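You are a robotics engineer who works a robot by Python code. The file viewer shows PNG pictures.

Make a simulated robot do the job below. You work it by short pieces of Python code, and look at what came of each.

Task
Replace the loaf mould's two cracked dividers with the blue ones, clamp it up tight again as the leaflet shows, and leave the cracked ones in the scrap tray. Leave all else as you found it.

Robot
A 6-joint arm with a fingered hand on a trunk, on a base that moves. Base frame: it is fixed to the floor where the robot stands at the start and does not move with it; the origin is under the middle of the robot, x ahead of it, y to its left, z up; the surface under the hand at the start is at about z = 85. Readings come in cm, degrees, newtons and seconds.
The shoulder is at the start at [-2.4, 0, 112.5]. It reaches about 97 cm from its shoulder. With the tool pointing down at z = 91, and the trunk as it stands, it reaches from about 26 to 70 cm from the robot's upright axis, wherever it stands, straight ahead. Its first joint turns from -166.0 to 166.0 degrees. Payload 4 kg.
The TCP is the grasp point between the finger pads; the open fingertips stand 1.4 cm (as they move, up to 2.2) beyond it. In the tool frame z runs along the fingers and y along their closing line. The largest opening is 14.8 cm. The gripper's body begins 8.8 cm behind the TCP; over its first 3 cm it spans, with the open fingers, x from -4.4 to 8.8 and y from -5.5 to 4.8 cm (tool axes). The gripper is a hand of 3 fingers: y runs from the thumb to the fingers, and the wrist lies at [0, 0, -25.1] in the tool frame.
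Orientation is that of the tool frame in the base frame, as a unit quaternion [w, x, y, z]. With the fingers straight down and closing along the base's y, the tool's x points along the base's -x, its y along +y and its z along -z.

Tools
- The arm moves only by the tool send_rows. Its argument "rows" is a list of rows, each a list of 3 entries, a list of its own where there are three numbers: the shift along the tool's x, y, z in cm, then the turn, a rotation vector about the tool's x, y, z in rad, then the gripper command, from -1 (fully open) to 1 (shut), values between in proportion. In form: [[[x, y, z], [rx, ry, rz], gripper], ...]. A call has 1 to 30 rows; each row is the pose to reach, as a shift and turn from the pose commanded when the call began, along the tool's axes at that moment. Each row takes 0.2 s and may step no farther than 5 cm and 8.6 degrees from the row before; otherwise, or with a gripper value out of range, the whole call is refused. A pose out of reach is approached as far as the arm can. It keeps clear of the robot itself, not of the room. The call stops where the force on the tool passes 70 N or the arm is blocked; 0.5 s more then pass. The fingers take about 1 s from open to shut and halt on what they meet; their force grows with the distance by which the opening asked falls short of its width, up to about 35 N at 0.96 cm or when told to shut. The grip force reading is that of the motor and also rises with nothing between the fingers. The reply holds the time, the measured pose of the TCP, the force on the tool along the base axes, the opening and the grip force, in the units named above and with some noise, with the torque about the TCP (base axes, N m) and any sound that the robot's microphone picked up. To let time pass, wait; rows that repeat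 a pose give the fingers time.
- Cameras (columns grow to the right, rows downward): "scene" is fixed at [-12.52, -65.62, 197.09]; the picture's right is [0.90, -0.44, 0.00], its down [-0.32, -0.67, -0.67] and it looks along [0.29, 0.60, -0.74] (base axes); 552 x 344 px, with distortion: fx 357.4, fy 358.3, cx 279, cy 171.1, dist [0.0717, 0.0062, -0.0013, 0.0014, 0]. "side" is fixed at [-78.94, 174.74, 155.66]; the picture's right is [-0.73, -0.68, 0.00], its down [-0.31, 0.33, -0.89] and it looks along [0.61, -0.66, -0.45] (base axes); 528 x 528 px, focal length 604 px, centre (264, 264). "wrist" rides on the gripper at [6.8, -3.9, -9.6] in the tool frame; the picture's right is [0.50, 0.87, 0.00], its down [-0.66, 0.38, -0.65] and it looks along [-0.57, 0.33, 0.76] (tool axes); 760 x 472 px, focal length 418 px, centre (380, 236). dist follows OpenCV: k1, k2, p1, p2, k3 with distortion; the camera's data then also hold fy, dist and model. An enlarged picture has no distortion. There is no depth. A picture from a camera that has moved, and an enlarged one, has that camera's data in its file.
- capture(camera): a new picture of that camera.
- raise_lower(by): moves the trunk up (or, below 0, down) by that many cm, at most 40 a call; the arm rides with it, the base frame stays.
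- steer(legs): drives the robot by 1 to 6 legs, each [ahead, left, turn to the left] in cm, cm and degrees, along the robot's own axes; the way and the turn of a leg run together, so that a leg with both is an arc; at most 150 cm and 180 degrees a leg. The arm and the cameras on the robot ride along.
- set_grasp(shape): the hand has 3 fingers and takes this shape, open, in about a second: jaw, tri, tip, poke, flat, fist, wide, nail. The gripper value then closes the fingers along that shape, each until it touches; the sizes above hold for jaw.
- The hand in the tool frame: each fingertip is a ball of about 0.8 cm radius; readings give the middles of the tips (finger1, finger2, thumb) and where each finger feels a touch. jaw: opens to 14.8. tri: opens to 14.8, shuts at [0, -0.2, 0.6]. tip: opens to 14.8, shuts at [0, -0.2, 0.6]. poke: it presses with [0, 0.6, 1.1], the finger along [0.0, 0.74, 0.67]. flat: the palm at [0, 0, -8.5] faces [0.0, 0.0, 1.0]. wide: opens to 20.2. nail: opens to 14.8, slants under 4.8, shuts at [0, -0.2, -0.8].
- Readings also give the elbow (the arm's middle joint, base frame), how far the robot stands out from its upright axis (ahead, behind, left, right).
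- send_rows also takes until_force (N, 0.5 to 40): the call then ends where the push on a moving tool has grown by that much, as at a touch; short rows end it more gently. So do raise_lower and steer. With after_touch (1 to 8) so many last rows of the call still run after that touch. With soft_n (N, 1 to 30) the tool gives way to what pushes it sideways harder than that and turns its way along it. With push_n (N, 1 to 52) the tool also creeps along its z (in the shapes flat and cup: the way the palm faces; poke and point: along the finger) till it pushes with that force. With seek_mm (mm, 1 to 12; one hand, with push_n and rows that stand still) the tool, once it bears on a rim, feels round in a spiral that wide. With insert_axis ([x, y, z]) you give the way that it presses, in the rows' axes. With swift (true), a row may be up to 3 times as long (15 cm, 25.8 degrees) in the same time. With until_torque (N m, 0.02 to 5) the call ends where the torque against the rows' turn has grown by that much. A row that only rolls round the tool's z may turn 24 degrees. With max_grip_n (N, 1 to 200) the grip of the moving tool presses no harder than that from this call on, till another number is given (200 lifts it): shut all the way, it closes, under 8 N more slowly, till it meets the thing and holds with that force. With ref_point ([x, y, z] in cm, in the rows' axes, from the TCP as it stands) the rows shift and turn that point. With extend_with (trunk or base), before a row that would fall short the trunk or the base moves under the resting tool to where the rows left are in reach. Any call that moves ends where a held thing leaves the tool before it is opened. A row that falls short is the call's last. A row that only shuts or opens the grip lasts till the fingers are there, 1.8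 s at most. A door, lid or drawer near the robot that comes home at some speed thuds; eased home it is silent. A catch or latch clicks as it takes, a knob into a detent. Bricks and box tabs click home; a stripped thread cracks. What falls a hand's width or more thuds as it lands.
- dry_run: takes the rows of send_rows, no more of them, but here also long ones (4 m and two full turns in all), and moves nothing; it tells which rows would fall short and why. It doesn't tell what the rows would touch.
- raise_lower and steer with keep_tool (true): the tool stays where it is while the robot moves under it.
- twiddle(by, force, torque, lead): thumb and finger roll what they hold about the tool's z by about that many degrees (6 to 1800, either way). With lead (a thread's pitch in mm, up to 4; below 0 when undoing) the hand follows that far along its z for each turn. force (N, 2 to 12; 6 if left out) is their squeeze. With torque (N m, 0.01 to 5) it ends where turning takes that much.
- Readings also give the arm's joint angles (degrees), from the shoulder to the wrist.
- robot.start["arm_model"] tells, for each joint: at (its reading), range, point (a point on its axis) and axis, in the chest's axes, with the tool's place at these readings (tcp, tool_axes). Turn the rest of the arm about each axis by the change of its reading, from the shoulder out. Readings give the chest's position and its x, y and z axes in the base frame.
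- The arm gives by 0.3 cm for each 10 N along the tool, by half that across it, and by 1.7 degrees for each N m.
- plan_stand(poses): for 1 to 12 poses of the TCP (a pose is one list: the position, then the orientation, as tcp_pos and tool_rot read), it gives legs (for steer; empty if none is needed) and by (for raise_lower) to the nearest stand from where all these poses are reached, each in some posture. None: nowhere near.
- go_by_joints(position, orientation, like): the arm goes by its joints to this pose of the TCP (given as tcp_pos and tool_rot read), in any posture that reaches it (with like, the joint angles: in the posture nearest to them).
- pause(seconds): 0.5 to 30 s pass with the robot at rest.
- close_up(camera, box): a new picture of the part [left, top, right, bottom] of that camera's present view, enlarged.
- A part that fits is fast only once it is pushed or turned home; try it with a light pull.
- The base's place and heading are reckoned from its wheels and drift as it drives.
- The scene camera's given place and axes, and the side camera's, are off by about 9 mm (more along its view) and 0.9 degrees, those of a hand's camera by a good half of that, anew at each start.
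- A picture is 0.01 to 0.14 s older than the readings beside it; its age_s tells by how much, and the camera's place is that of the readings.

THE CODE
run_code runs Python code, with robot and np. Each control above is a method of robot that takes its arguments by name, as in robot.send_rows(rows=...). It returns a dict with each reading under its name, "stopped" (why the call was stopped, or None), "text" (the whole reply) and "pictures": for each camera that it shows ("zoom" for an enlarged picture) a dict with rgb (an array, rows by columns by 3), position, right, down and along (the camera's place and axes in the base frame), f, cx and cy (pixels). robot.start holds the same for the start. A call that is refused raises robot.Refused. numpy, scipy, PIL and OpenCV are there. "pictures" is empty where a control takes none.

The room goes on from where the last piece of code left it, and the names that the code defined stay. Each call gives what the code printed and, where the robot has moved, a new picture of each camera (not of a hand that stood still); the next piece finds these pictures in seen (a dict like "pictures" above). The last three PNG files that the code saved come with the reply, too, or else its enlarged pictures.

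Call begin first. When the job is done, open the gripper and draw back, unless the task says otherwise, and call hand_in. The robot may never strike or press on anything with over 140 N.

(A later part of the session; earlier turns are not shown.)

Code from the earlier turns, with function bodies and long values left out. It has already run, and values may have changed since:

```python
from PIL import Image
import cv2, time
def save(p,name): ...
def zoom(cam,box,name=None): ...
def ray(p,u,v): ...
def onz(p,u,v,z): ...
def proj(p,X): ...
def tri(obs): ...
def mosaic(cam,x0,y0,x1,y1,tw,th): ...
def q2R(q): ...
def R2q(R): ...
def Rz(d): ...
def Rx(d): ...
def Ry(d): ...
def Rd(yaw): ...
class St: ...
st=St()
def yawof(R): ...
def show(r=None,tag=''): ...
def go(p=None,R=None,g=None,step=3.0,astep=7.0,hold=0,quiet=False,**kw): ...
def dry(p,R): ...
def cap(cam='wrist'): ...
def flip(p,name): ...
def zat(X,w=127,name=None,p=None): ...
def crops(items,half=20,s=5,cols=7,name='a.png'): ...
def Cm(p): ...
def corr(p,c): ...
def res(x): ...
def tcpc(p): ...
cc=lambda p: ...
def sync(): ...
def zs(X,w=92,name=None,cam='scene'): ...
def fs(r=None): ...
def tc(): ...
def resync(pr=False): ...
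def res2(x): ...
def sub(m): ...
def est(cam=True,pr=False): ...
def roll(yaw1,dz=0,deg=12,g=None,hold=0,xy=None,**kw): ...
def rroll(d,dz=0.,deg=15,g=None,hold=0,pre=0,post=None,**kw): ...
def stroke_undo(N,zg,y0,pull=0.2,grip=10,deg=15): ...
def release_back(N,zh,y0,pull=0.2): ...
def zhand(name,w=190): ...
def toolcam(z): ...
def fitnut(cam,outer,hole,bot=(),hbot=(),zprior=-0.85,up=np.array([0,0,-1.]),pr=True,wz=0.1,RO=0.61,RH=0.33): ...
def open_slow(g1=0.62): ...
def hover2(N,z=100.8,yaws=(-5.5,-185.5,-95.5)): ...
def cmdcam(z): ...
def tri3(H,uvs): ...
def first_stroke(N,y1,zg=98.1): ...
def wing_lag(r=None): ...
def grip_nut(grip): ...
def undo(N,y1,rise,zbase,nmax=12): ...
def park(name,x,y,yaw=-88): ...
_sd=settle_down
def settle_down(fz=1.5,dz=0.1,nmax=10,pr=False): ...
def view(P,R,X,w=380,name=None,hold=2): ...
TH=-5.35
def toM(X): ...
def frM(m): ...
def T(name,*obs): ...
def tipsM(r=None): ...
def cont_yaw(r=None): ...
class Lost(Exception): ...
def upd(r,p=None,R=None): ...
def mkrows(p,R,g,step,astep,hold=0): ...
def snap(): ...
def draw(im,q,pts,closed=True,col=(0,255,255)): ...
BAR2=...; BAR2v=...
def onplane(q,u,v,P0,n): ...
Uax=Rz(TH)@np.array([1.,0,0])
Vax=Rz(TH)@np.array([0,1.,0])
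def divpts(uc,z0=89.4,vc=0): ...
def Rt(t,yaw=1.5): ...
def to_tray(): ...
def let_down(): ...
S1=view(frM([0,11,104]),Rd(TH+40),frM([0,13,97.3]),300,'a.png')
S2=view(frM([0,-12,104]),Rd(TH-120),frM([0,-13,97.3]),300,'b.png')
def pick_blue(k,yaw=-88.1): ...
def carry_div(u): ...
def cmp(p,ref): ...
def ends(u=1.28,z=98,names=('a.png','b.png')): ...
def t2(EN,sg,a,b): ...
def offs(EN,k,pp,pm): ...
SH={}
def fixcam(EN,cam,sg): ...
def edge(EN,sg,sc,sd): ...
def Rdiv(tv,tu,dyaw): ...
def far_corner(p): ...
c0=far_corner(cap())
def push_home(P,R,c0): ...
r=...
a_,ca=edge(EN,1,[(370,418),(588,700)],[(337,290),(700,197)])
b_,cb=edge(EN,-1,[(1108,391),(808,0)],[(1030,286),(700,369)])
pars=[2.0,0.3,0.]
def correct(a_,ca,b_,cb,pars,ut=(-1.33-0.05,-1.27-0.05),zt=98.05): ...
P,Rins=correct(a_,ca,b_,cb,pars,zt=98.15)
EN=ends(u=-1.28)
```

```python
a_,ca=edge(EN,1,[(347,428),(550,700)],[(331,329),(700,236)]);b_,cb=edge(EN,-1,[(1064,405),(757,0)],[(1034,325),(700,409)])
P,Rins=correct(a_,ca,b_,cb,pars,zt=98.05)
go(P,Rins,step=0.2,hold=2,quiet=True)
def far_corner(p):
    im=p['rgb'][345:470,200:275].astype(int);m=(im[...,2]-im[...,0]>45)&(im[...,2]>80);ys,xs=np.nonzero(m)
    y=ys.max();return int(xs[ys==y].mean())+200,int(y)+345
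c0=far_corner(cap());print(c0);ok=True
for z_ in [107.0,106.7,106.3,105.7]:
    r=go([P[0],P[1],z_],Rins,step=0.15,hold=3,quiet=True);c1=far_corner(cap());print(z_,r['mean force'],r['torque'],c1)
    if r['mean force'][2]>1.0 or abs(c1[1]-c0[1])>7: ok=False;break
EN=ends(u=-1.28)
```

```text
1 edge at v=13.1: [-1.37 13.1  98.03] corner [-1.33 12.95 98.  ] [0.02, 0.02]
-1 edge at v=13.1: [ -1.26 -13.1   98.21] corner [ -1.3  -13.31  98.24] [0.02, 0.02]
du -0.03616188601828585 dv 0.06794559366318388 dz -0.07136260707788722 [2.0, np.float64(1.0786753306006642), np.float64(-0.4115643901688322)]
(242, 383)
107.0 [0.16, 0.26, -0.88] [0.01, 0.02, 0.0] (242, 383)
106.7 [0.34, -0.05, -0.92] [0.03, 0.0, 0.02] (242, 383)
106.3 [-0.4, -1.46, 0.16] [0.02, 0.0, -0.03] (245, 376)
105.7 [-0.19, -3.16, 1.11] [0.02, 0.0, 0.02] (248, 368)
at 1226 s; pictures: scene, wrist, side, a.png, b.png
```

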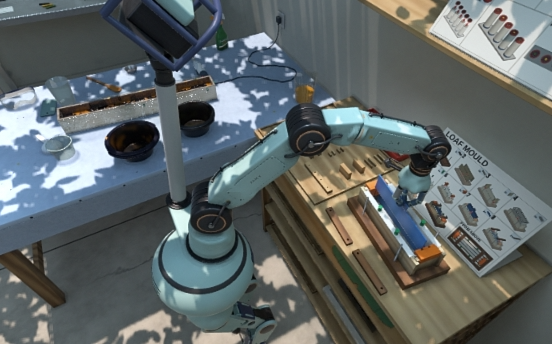

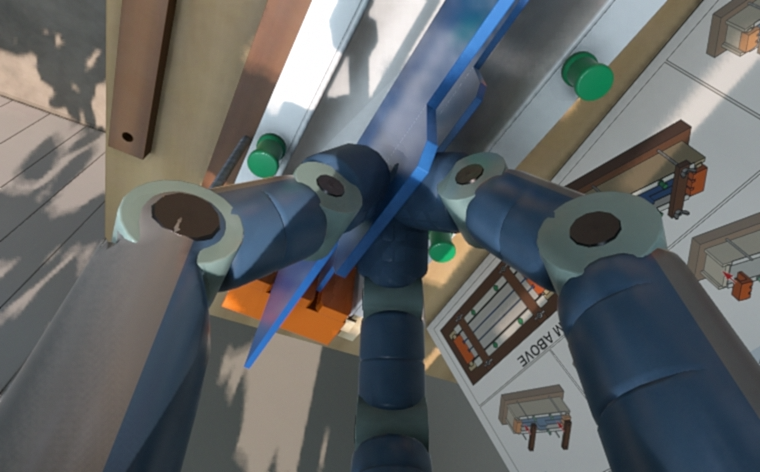

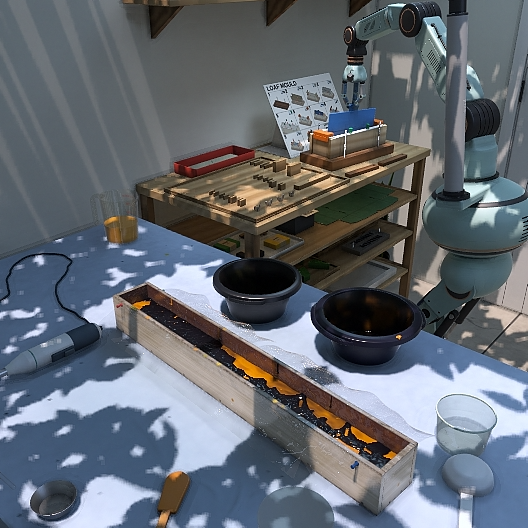

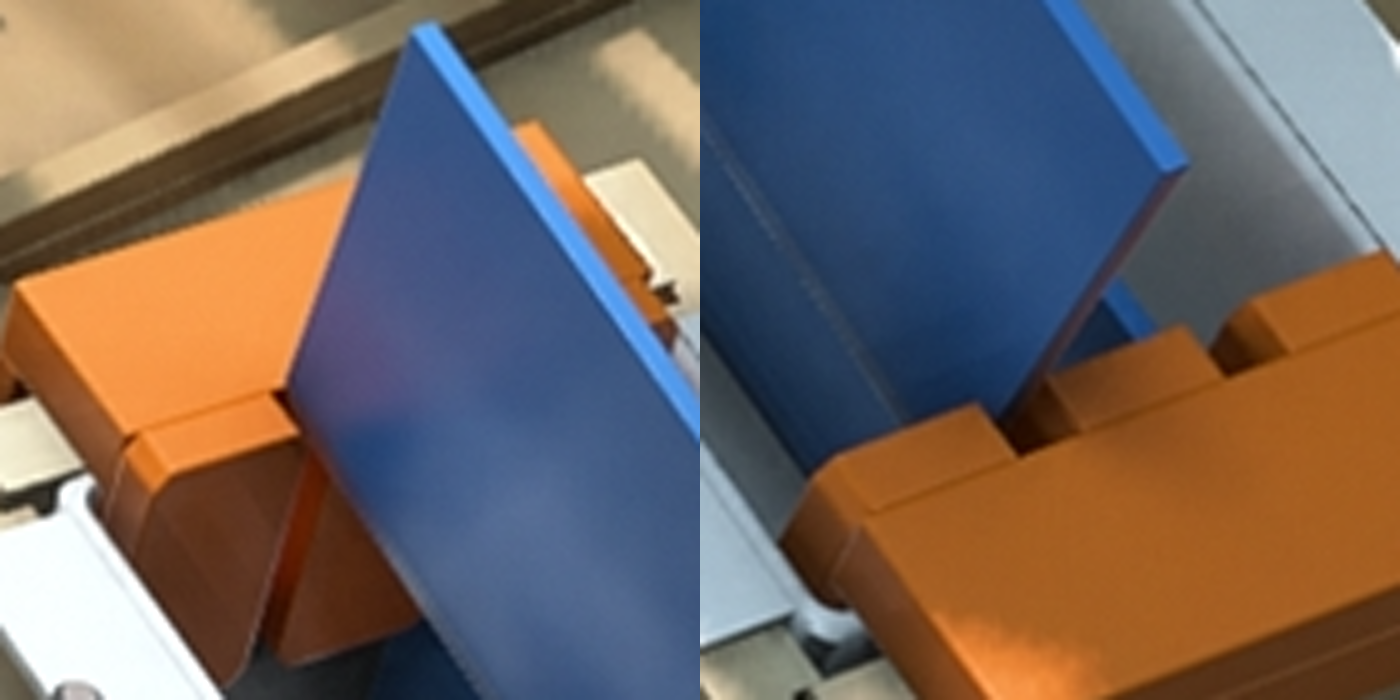

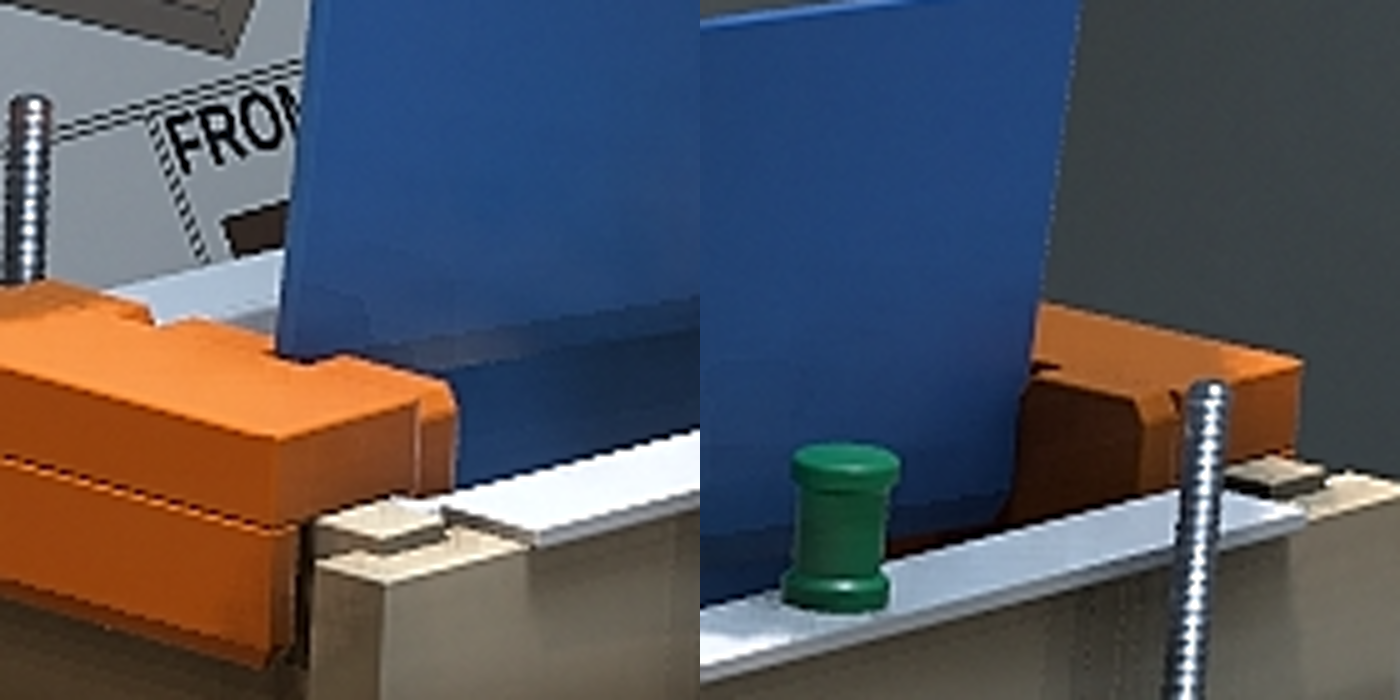

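```python
r=go(st.p+[0,0,0.8]-Vax*0.15,step=0.12,hold=3,quiet=True);fs();print(far_corner(cap()),toM(st.p))
EN=ends(u=-1.28)
```

```text
w 0.06 ff 14.2 tips [[0.47, 0.52, 0.55], [-0.58, 0.49, 0.5], [0.04, -0.91, 0.58]] touch [None, None, [-0.05, -0.34, 0.55]] F [0.09, -0.21, -0.6] T [0.0, -0.02, 0.01] 
(243, 380) [ -1.28   0.12 106.5 ]
at 1228 s; pictures: scene, wrist, side, a.png, b.png
```

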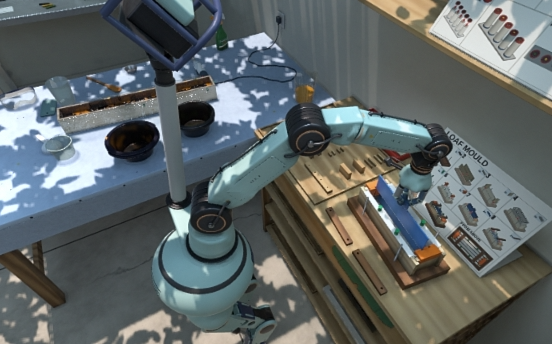

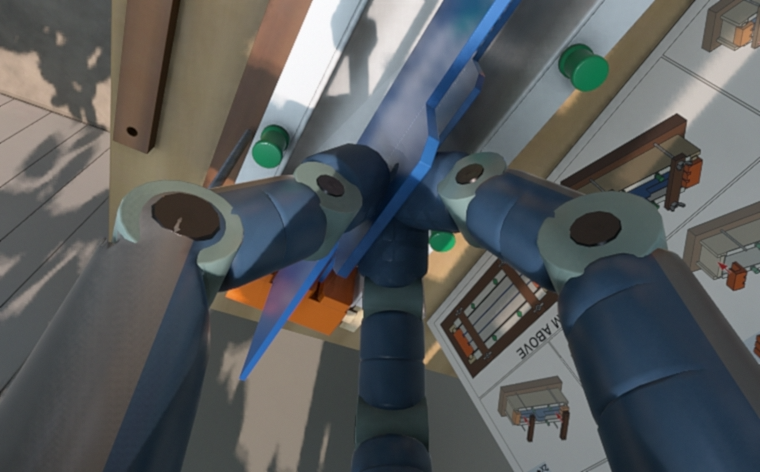

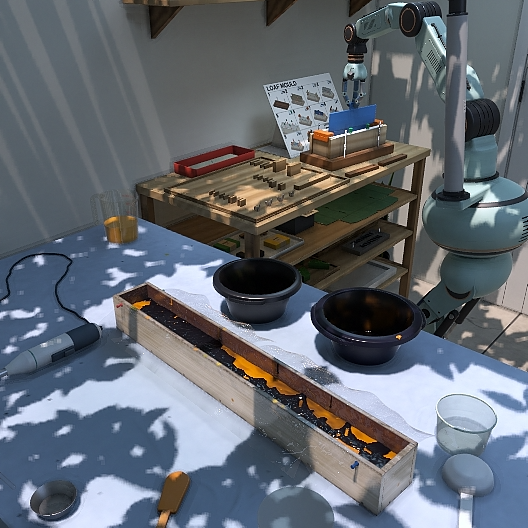

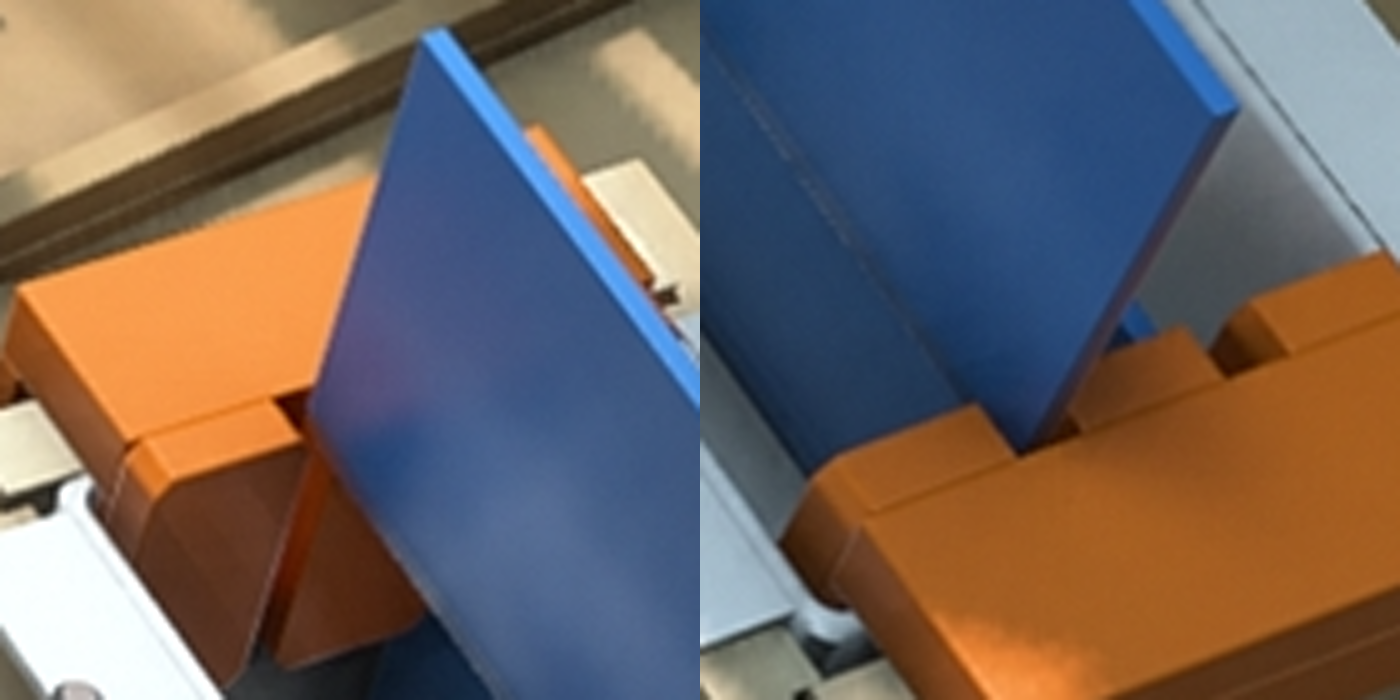

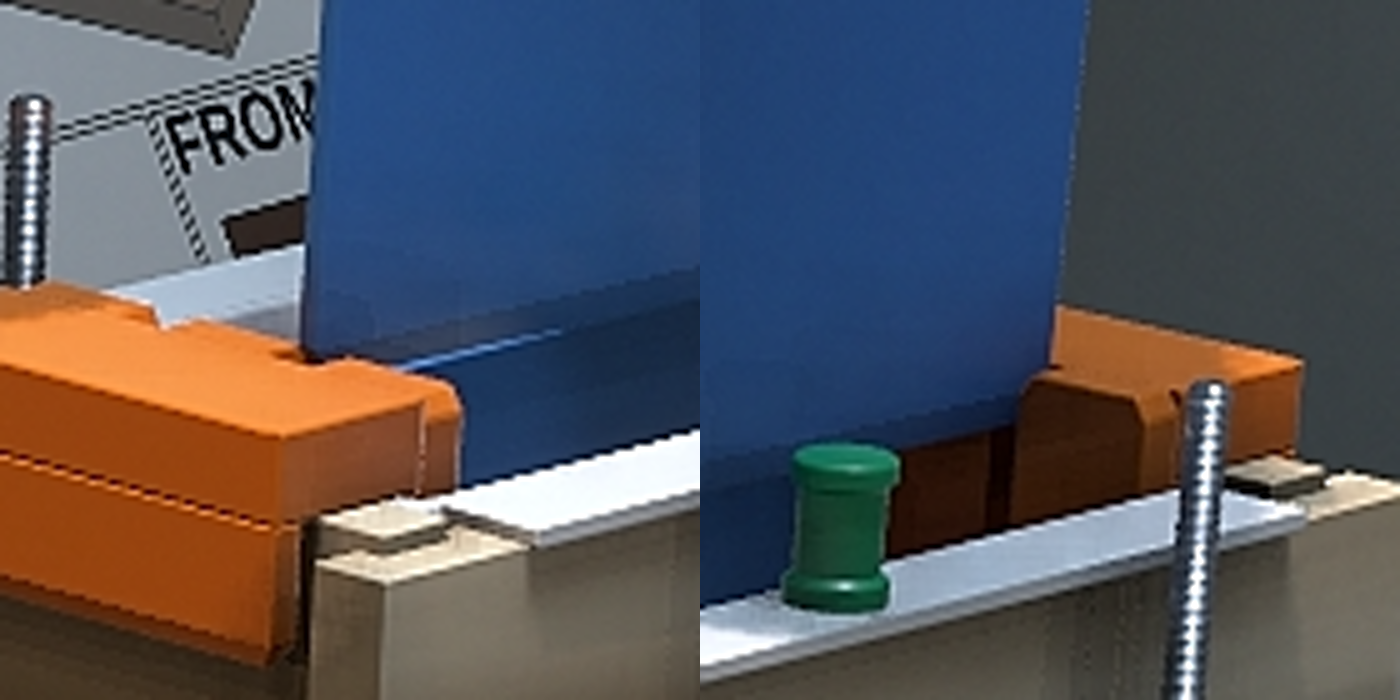

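```python
P=st.p+Vax*0.17;go(P,hold=2,quiet=True);c0=far_corner(cap());ok=True
for z_ in [106.2,105.8,105.2]:
    r=go([P[0],P[1],z_],Rins,step=0.15,hold=3,quiet=True);c1=far_corner(cap());print(z_,r['mean force'],r['torque'],c1)
    if r['mean force'][2]>0.8 or abs(c1[1]-c0[1])>7: ok=False;break
if ok:
    for z_ in [104.3,103,101.5,100,99,98.7]:
        f=np.clip((105.2-z_)/5,0,1);Q=P+Uax*0.2*f
        r=go([Q[0],Q[1],z_],Rins,step=0.2,hold=3,quiet=True);c1=far_corner(cap());print(z_,r['mean force'],r['torque'],c1)
        if r['mean force'][2]>1.5 or abs(r['mean force'][1])>2.5: ok=False;break
if ok: r=_sd(fz=2.0,dz=0.1,nmax=10,pr=True)
print(ok,toM(st.p));EN=ends(u=-1.28)
```

```text
106.2 [0.38, 0.32, -0.72] [-0.03, 0.0, -0.02] (242, 380)
105.8 [-0.02, -0.19, -0.96] [0.0, -0.02, 0.02] (243, 380)
105.2 [0.01, 0.24, -0.81] [0.01, 0.01, 0.01] (242, 380)
104.3 [0.52, -0.01, -0.64] [0.02, 0.01, 0.02] (242, 380)
103 [-0.35, 0.08, -1.01] [0.01, 0.0, 0.01] (242, 380)
101.5 [-0.27, 0.17, -0.86] [-0.01, -0.01, 0.03] (243, 379)
100 [-0.02, 0.11, -0.83] [0.0, -0.02, -0.02] (243, 380)
99 [0.15, -0.16, -0.66] [0.02, 0.03, -0.03] (243, 379)
98.7 [-0.03, -0.06, -0.93] [-0.01, -0.01, -0.02] (244, 379)
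  z cmd 98.60 meas 98.53 [-0.06, -0.33, -0.32] 0.06
  z cmd 98.50 meas 98.51 [-0.25, 0.07, -0.62] 0.06
  z cmd 98.40 meas 98.54 [-0.51, -0.17, -0.27] 0.06
  z cmd 98.30 meas 98.52 [-0.11, 0.09, 2.25] 0.07
True [-1.08  0.29 98.3 ]
at 1248 s; pictures: scene, wrist, side, a.png, b.png
```

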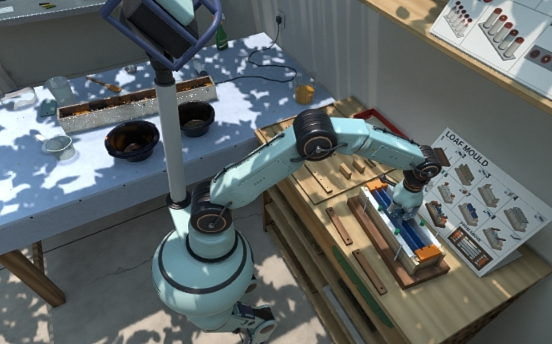

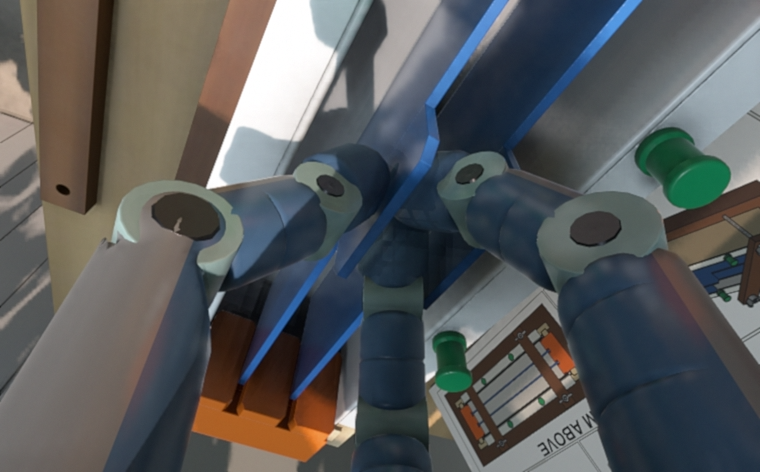

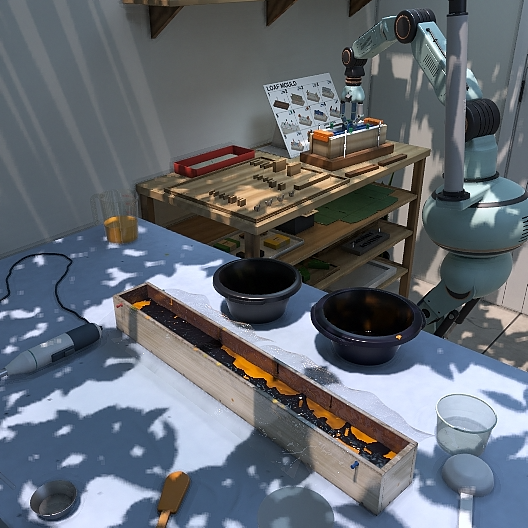

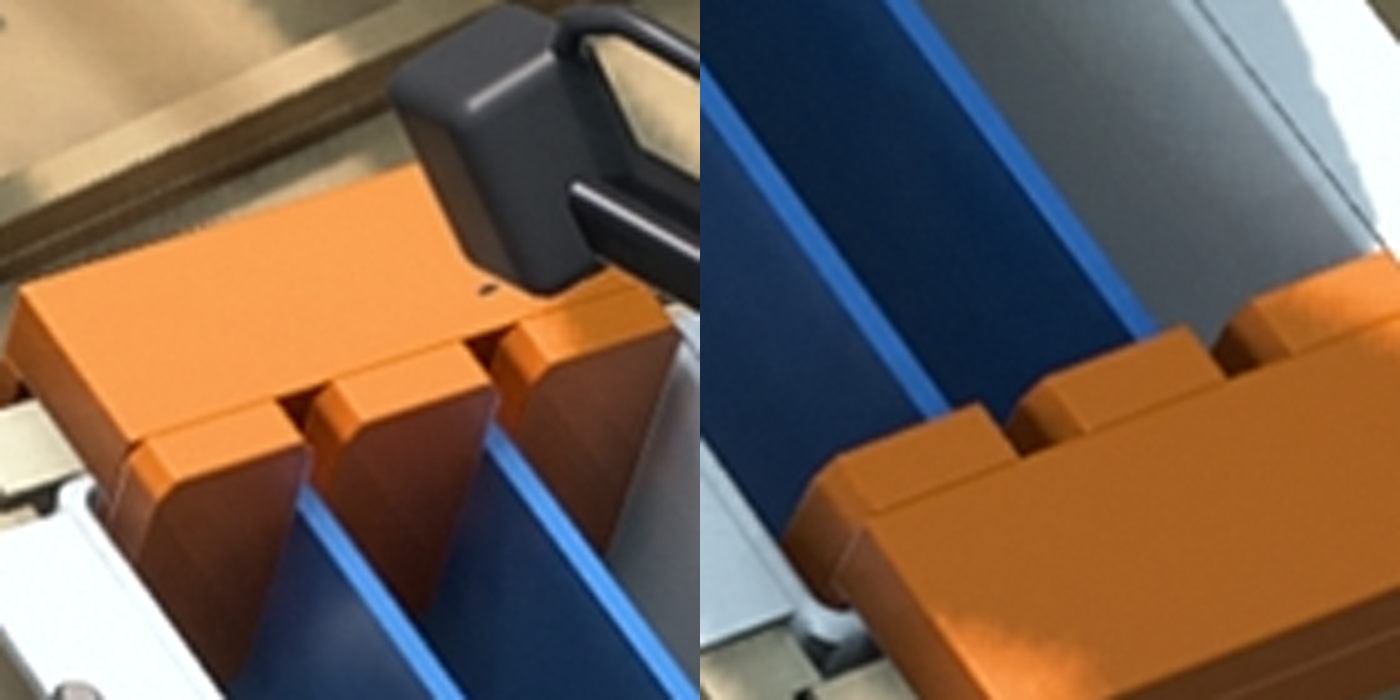

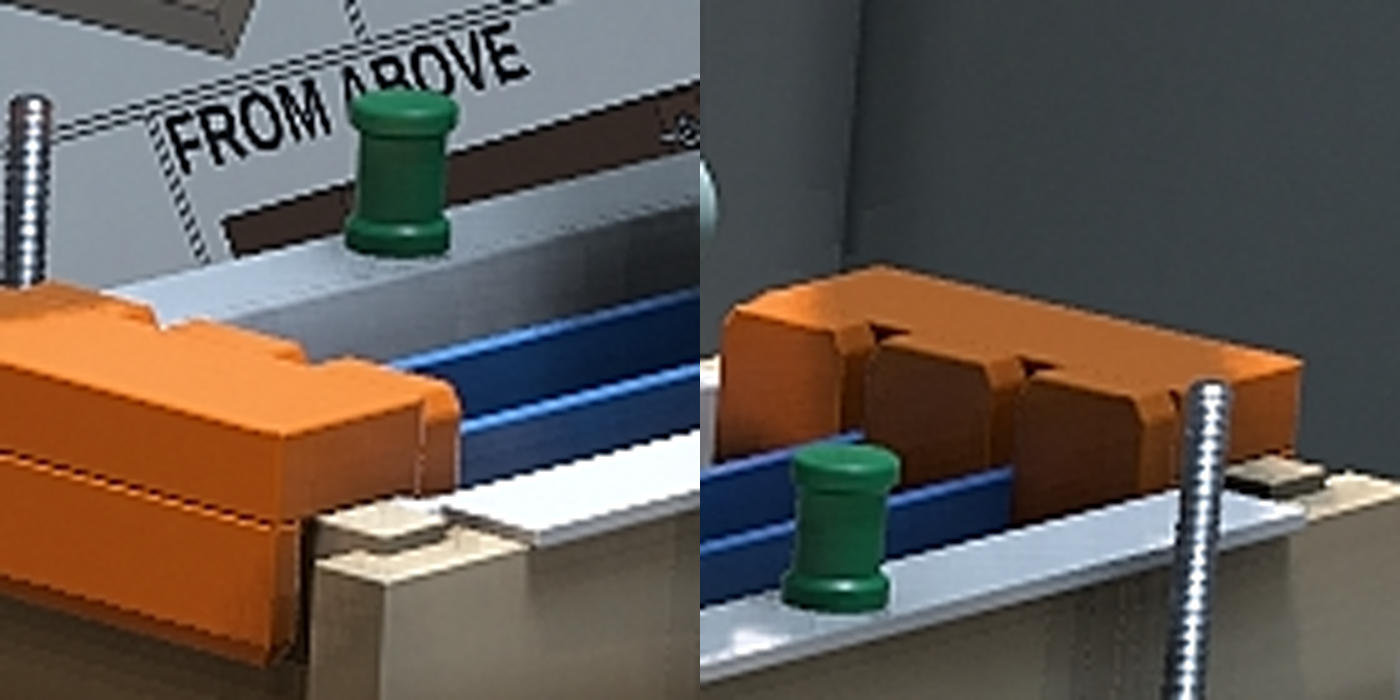

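```python
r=go(g=0.8,hold=4,quiet=True);fs()
r=go(st.p+[0,0,3],step=0.4,hold=2,quiet=True);fs()
go(frM([0,0,106]),Rd(TH-90),step=2,quiet=True);st.yaw=TH-90
go(g=-1,hold=1,quiet=True)
def combs_view():
    go(frM([0,0,106]),Rd(st.yaw),quiet=True);roll(TH-120,deg=8)
    S2n=view(frM([0,-12,104]),Rd(TH-120),frM([0,-13,97.3]),300)
    roll(TH-30,deg=8)
    S1n=view(frM([0,11,104]),Rd(TH+40),frM([0,13,97.3]),300);st.yaw=cont_yaw()
    Image.fromarray(np.vstack([np.hstack([S1['rgb'],S1n['rgb']]),np.hstack([S2['rgb'],S2n['rgb']])])).save('a.png')
    return S1n,S2n
S1n,S2n=combs_view()
S3n=view(frM([3,15,104]),Rd(TH-30),frM([0,14,97.3]),380,'b.png')
```

```text
w 1.55 ff 0.0 tips [[1.33, 0.8, 0.55], [-1.39, 0.78, 0.56], [-0.05, -1.6, 0.58]] touch None F [0.2, 0.06, 0.67] T [0.01, 0.03, 0.0] 
   w 1.55 ff 0.1 tips [[1.33, 0.8, 0.55], [-1.39, 0.78, 0.56], [-0.05, -1.44, 0.64]] touch None F [-0.13, 0.01, -0.32] T [0.0, -0.01, -0.01]
at 1265 s; pictures: scene, wrist, side, a.png, b.png
```

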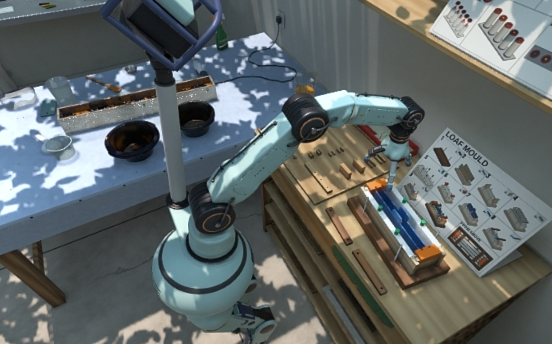

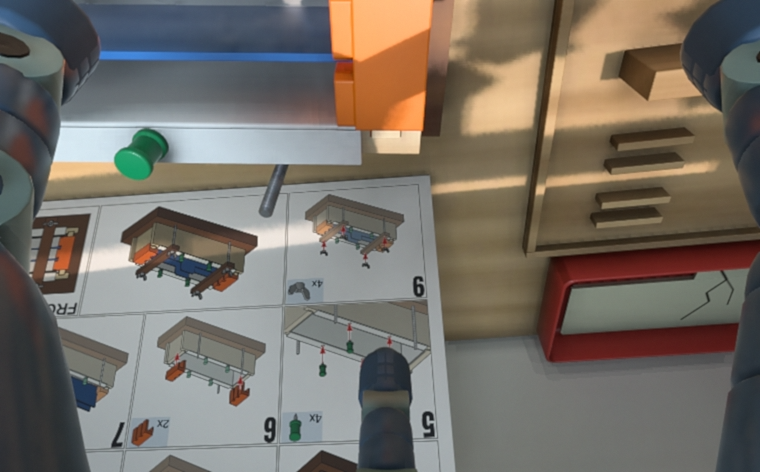

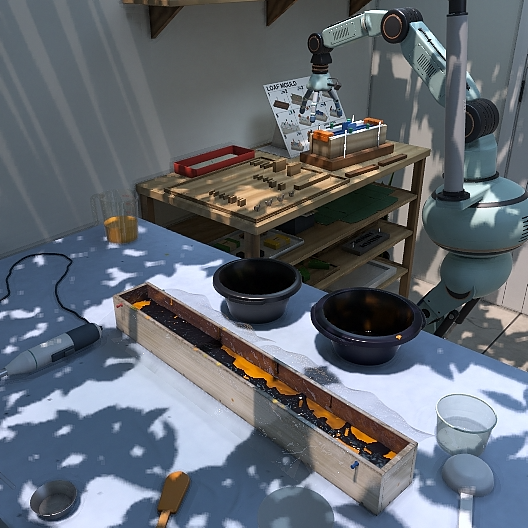

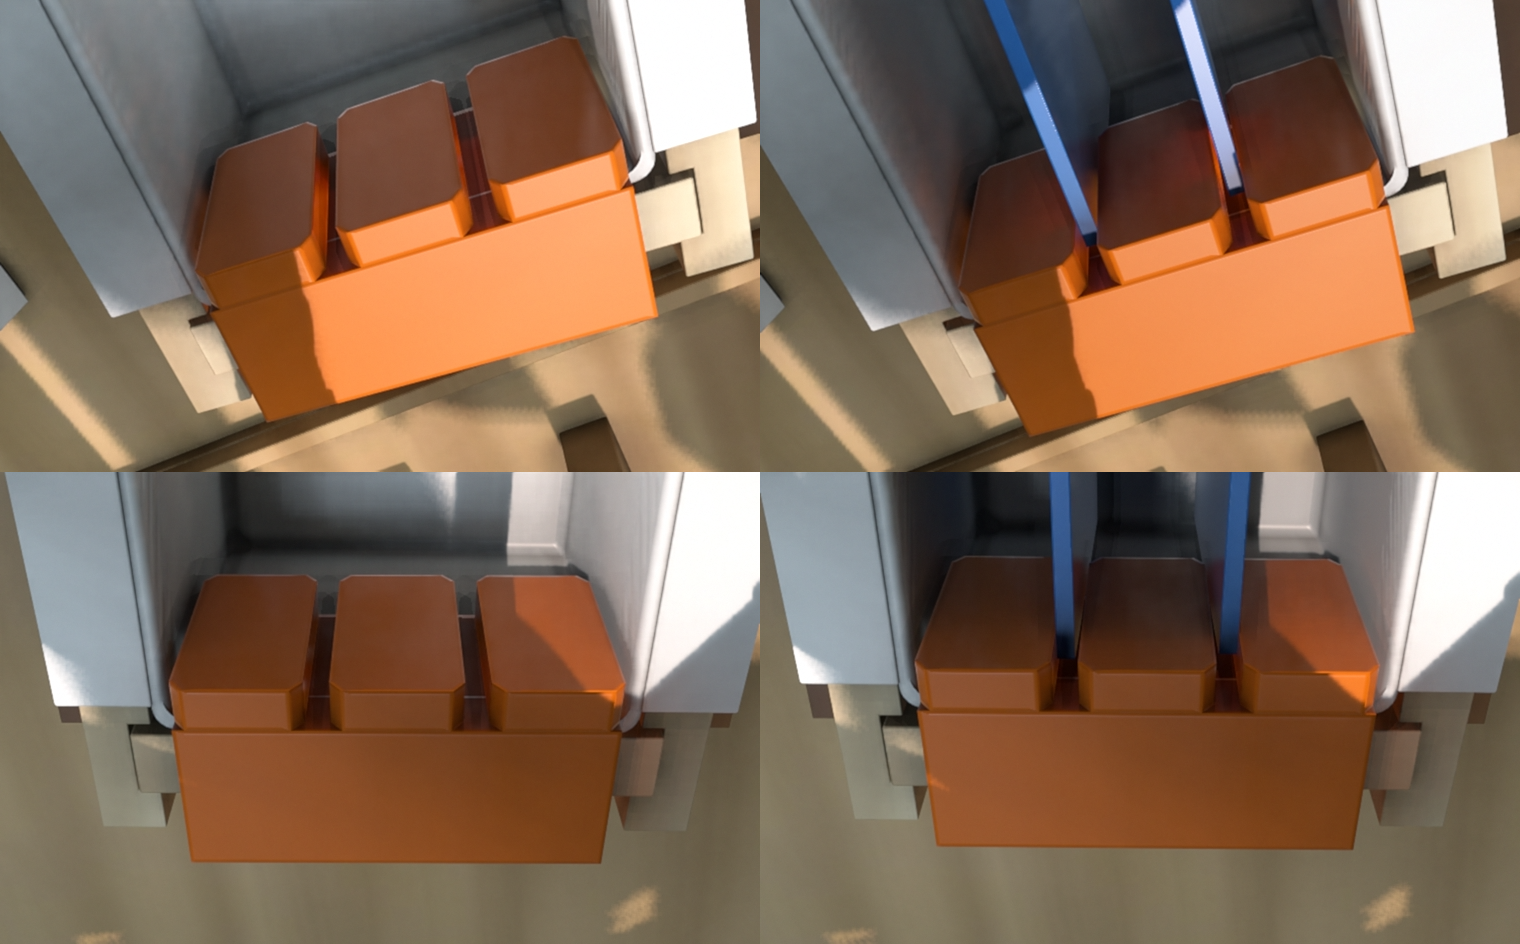

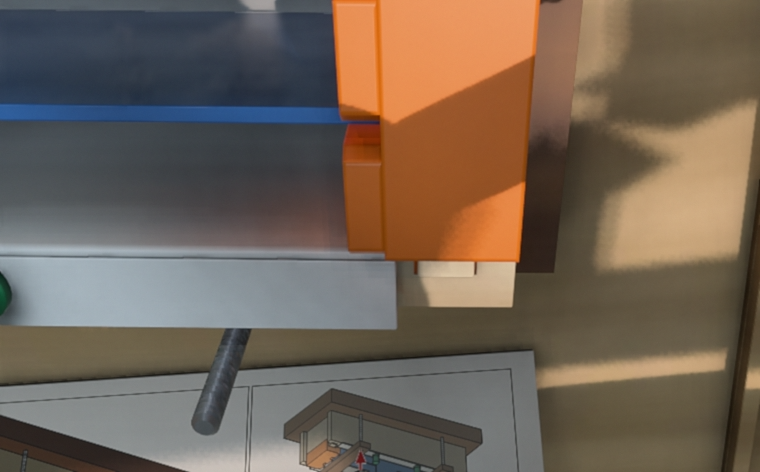

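```python
st.yaw=cont_yaw();roll(TH-180,deg=8,g=1,max_grip_n=14)
go(frM([0,19,103]),Rd(TH-180),hold=2,quiet=True);est()
r=go(frM([0,18.6,97.75]),step=0.6,hold=2,until_force=3);est();print(tipsM())
v=17.9
while v>16.9:
    r=go(frM([0,v,97.75]),step=0.2,hold=3,quiet=True);Fv=np.array(r['mean force'])@Vax;print(round(v,2),round(Fv,2),r['mean force'])
    if Fv>2.2: break
    v-=0.1 if Fv<0.8 else 0.05
go(frM([0,18.6,97.75]),step=0.3,quiet=True);go(frM([0,18.6,104]),step=1.5,hold=1,quiet=True)
EN=ends(u=-1.28)
```

```text
t 1273.7 p [57.11 -1.61 97.65] yaw 174.6 z [-0.002, 0.0, -1.0] F [0.6, 0.7, 0.2] T [-0.04, -0.02, -0.02] w 0.0 ff 13.8  
[[ 0.6  18.24 97.18]
 [-0.51 18.26 97.06]
 [-0.02 19.32 97.18]]
17.9 0.25 [-0.07, 0.26, 0.44]
17.8 0.66 [0.35, 0.63, 0.72]
17.7 0.57 [0.29, 0.55, 0.51]
17.6 1.01 [0.43, 0.97, 0.83]
17.55 1.58 [0.49, 1.54, 0.63]
17.5 2.82 [0.11, 2.82, 1.32]
at 1282 s; pictures: scene, wrist, side, a.png, b.png
```

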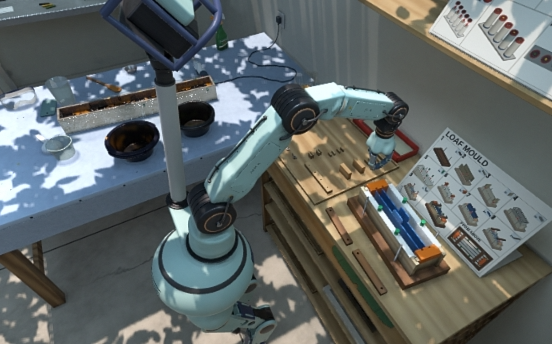

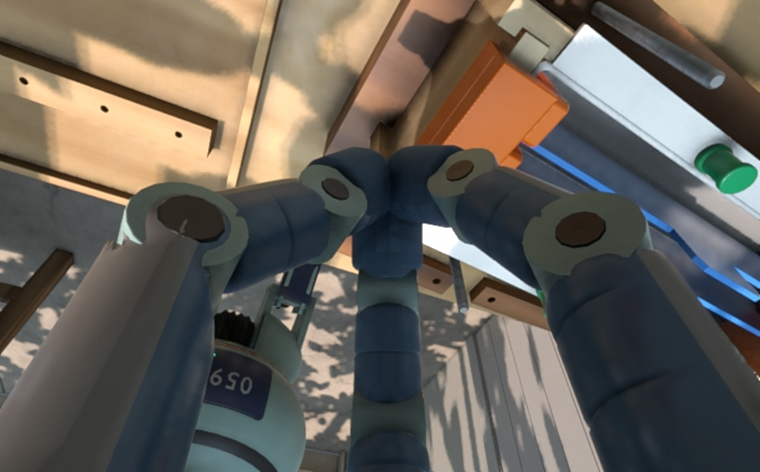

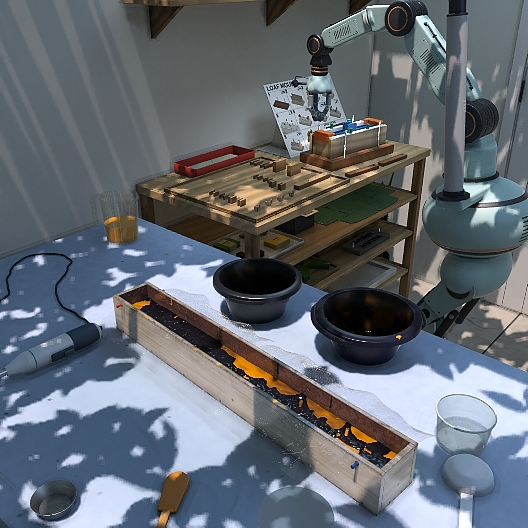

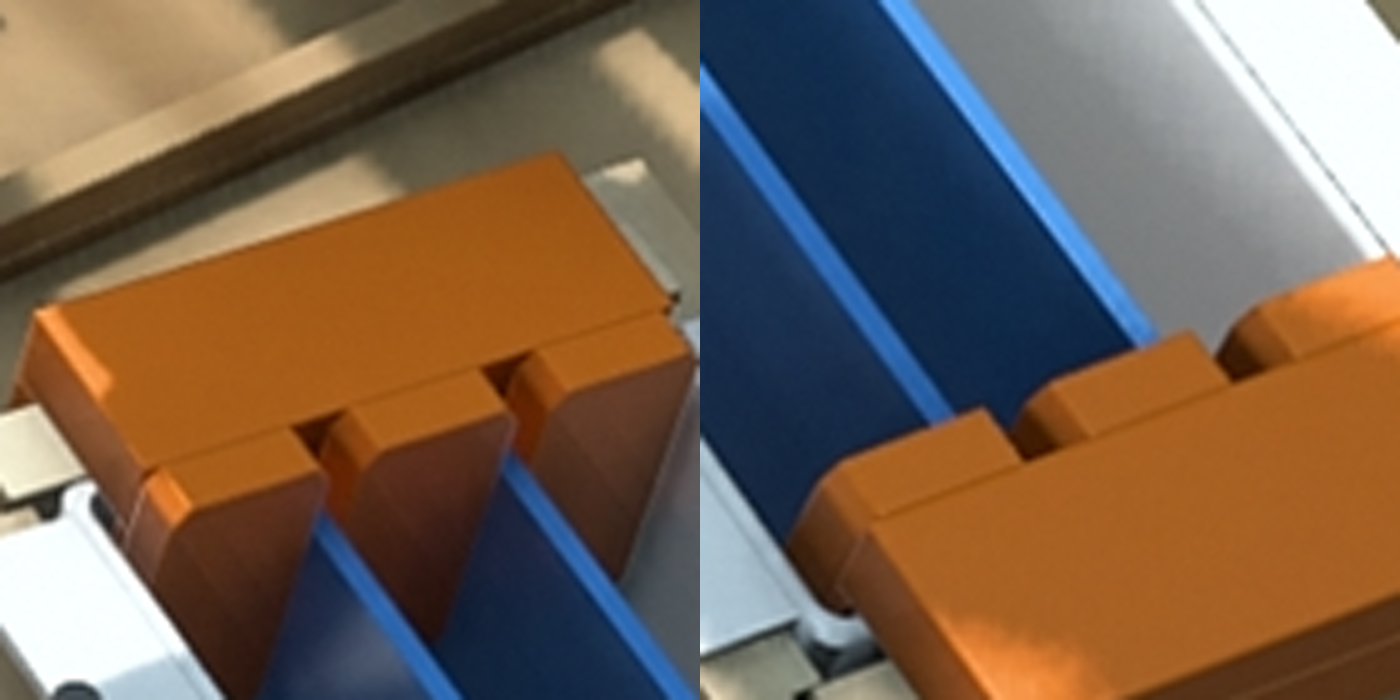

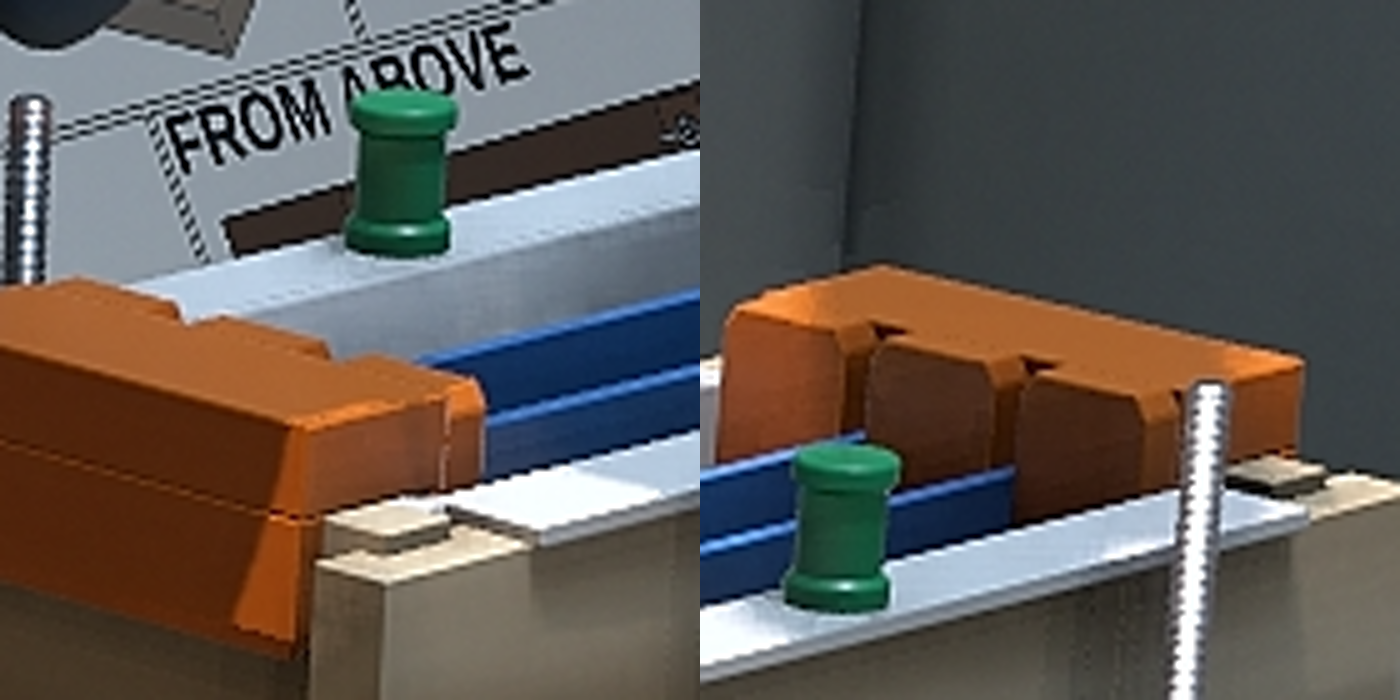

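```python
go(frM([0,10,108]),step=2.5,quiet=True);st.yaw=cont_yaw()
r=robot.set_grasp(shape='nail');st.g=-1;upd(r,st.p,st.R)
roll(-91,deg=8,g=0.38,max_grip_n=14)
def pick_bar(BAR,zg,yaw,grip=7):
    P=BAR[0]
    go([P[0],P[1],107],Rd(yaw),step=3,hold=1,quiet=True);st.yaw=yaw;est()
    go([P[0],P[1],88.3],step=2,hold=2,quiet=True);v=snap();fs()
    r=go([P[0],P[1],zg],step=0.4,hold=2,quiet=True);fs();est()
    r=grip_nut(grip);r=go(hold=3,quiet=True);fs();g=snap()
    r=go(st.p+[0,0,3],step=0.3,hold=4,quiet=True);fs();h=snap()
    return v,g,h
Pv,Pg,Ph=pick_bar(BAR2,85.3,-91)
Image.fromarray(np.vstack([np.hstack([BAR2v['rgb'],Pv['rgb']]),np.hstack([Pg['rgb'],Ph['rgb']])])).save('a.png')
```

```text
w 4.7 ff 0.0 tips [[2.58, 1.51, -0.78], [-2.61, 1.49, -0.73], [0.0, -3.06, -0.87]] touch None F [0.24, 0.06, -0.73] T [-0.03, 0.03, 0.0] 
   w 4.7 ff 0.1 tips [[2.58, 1.51, -0.78], [-2.61, 1.49, -0.73], [0.0, -3.06, -0.87]] touch None F [0.32, -0.13, 0.07] T [-0.04, 0.01, -0.01] 
   w 3.04 ff 7.1 tips [[1.78, 1.17, -0.93], [-1.56, 1.23, -0.94], [0.01, -2.58, -0.8]] touch [[1.58, 0.6, -0.55], [-1.53, 0.51, -0.58], [-0.02, -2.07, -0.82]] F [0.29, 0.19, 0.45] T [-0.01, -0.03, 0.0] 
   w 3.03 ff 7.2 tips [[1.78, 1.17, -0.93], [-1.73, 1.05, -0.95], [0.01, -2.58, -0.8]] touch [[1.57, 0.52, -0.63], [-1.56, 0.54, -0.45], [0.06, -2.09, -0.83]] F [0.12, 0.02, -0.56] T [0.06, 0.01, -0.02]
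at 1299 s; pictures: scene, wrist, side, a.png
```

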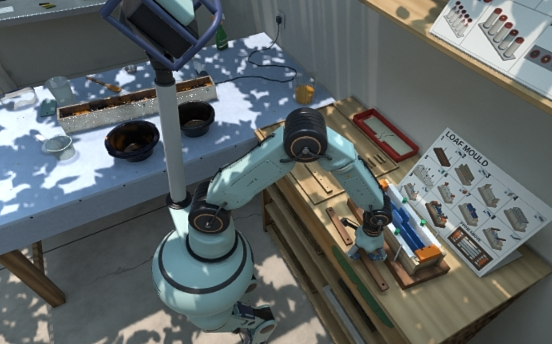

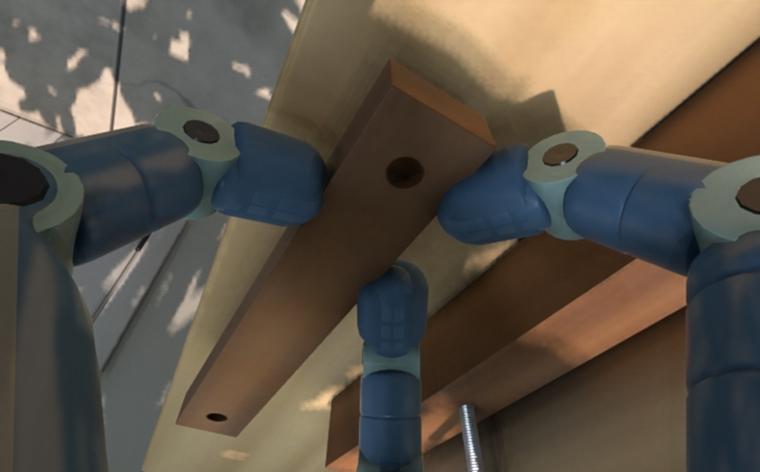

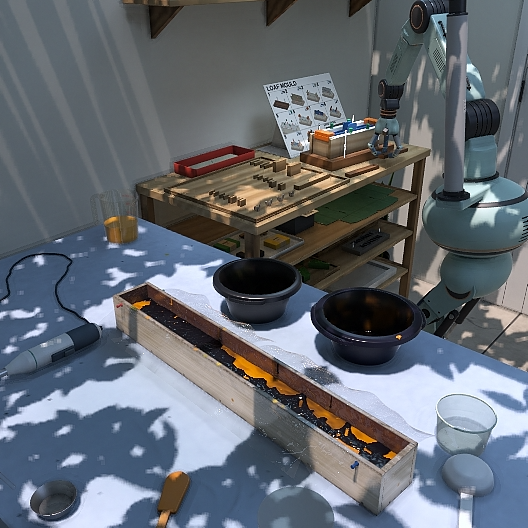

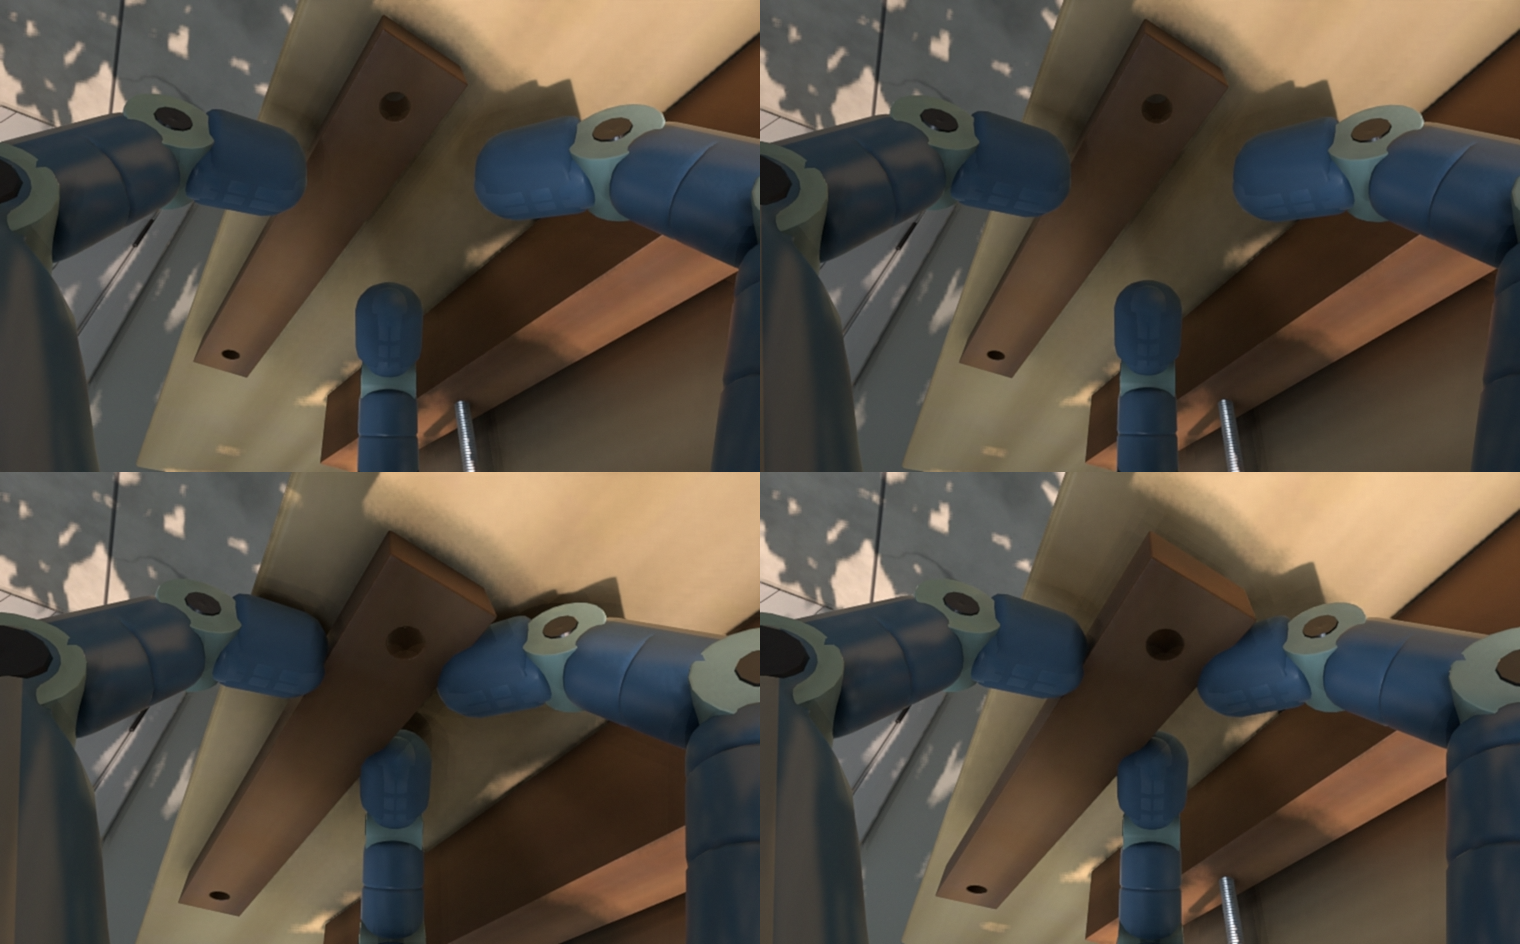

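```python
go([st.p[0],st.p[1],104],step=1.2,quiet=True)
roll(TH,deg=5);go(frM([-4.95,-9.25,104]),Rd(TH),step=1.5,hold=1,quiet=True);est()
go(frM([-4.95,-9.25,100.6]),Rd(TH),step=0.7,hold=3,quiet=True);p=snap();fs()
def barzoom():
    a=zoom('wrist',[330,40,520,200]);b=zoom('wrist',[160,360,287,450]);return a,b
za,zb=barzoom();save(za,'a.png');save(zb,'b.png');print(za['rgb'].shape,zb['rgb'].shape)
def ends2(pts,names=('c.png',),half=60,s=5):
    out={};rows=[]
    for j,(cam,w) in enumerate([('scene',92),('side',88)]):
        ims=[]
        for i,m in enumerate(pts):
            X=frM(m);sg=1 if m[1]>0 else -1
            p=dict(zs(X-SH[cam,sg],w,None,cam));p['position']=np.array(p['position'])+SH[cam,sg];uv=proj(p,X)
            l=int(np.clip(uv[0]-half,0,p['rgb'].shape[1]-2*half));t=int(np.clip(uv[1]-half,0,p['rgb'].shape[0]-2*half))
            q=dict(p);q['rgb']=cv2.resize(p['rgb'][t:t+2*half,l:l+2*half],None,fx=s,fy=s,interpolation=cv2.INTER_CUBIC);q['f']=p['f']*s
            q['cx']=(p['cx']-l+.5)*s-.5+2*half*s*i;q['cy']=(p['cy']-t+.5)*s-.5+2*half*s*j;out[cam,i]=q;ims.append(q['rgb'])
        rows.append(np.hstack(ims))
    Image.fromarray(np.vstack(rows)).save(names[0]);return out
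E=ends2([[-6.77,-10,99.8],[6.77,-10,99.8]])
```

```text
w 3.07 ff 7.1 tips [[1.73, 1.22, -0.89], [-1.79, 1.11, -0.91], [0.01, -2.58, -0.8]] touch [[1.66, 0.46, -0.82], [-1.61, 0.51, -0.42], [-0.12, -2.1, -0.73]] F [0.36, -0.05, -0.15] T [0.0, -0.01, -0.02] 
(472, 760, 3) (472, 760, 3)
at 1310 s; pictures: scene, wrist, side, a.png, b.png, c.png
```

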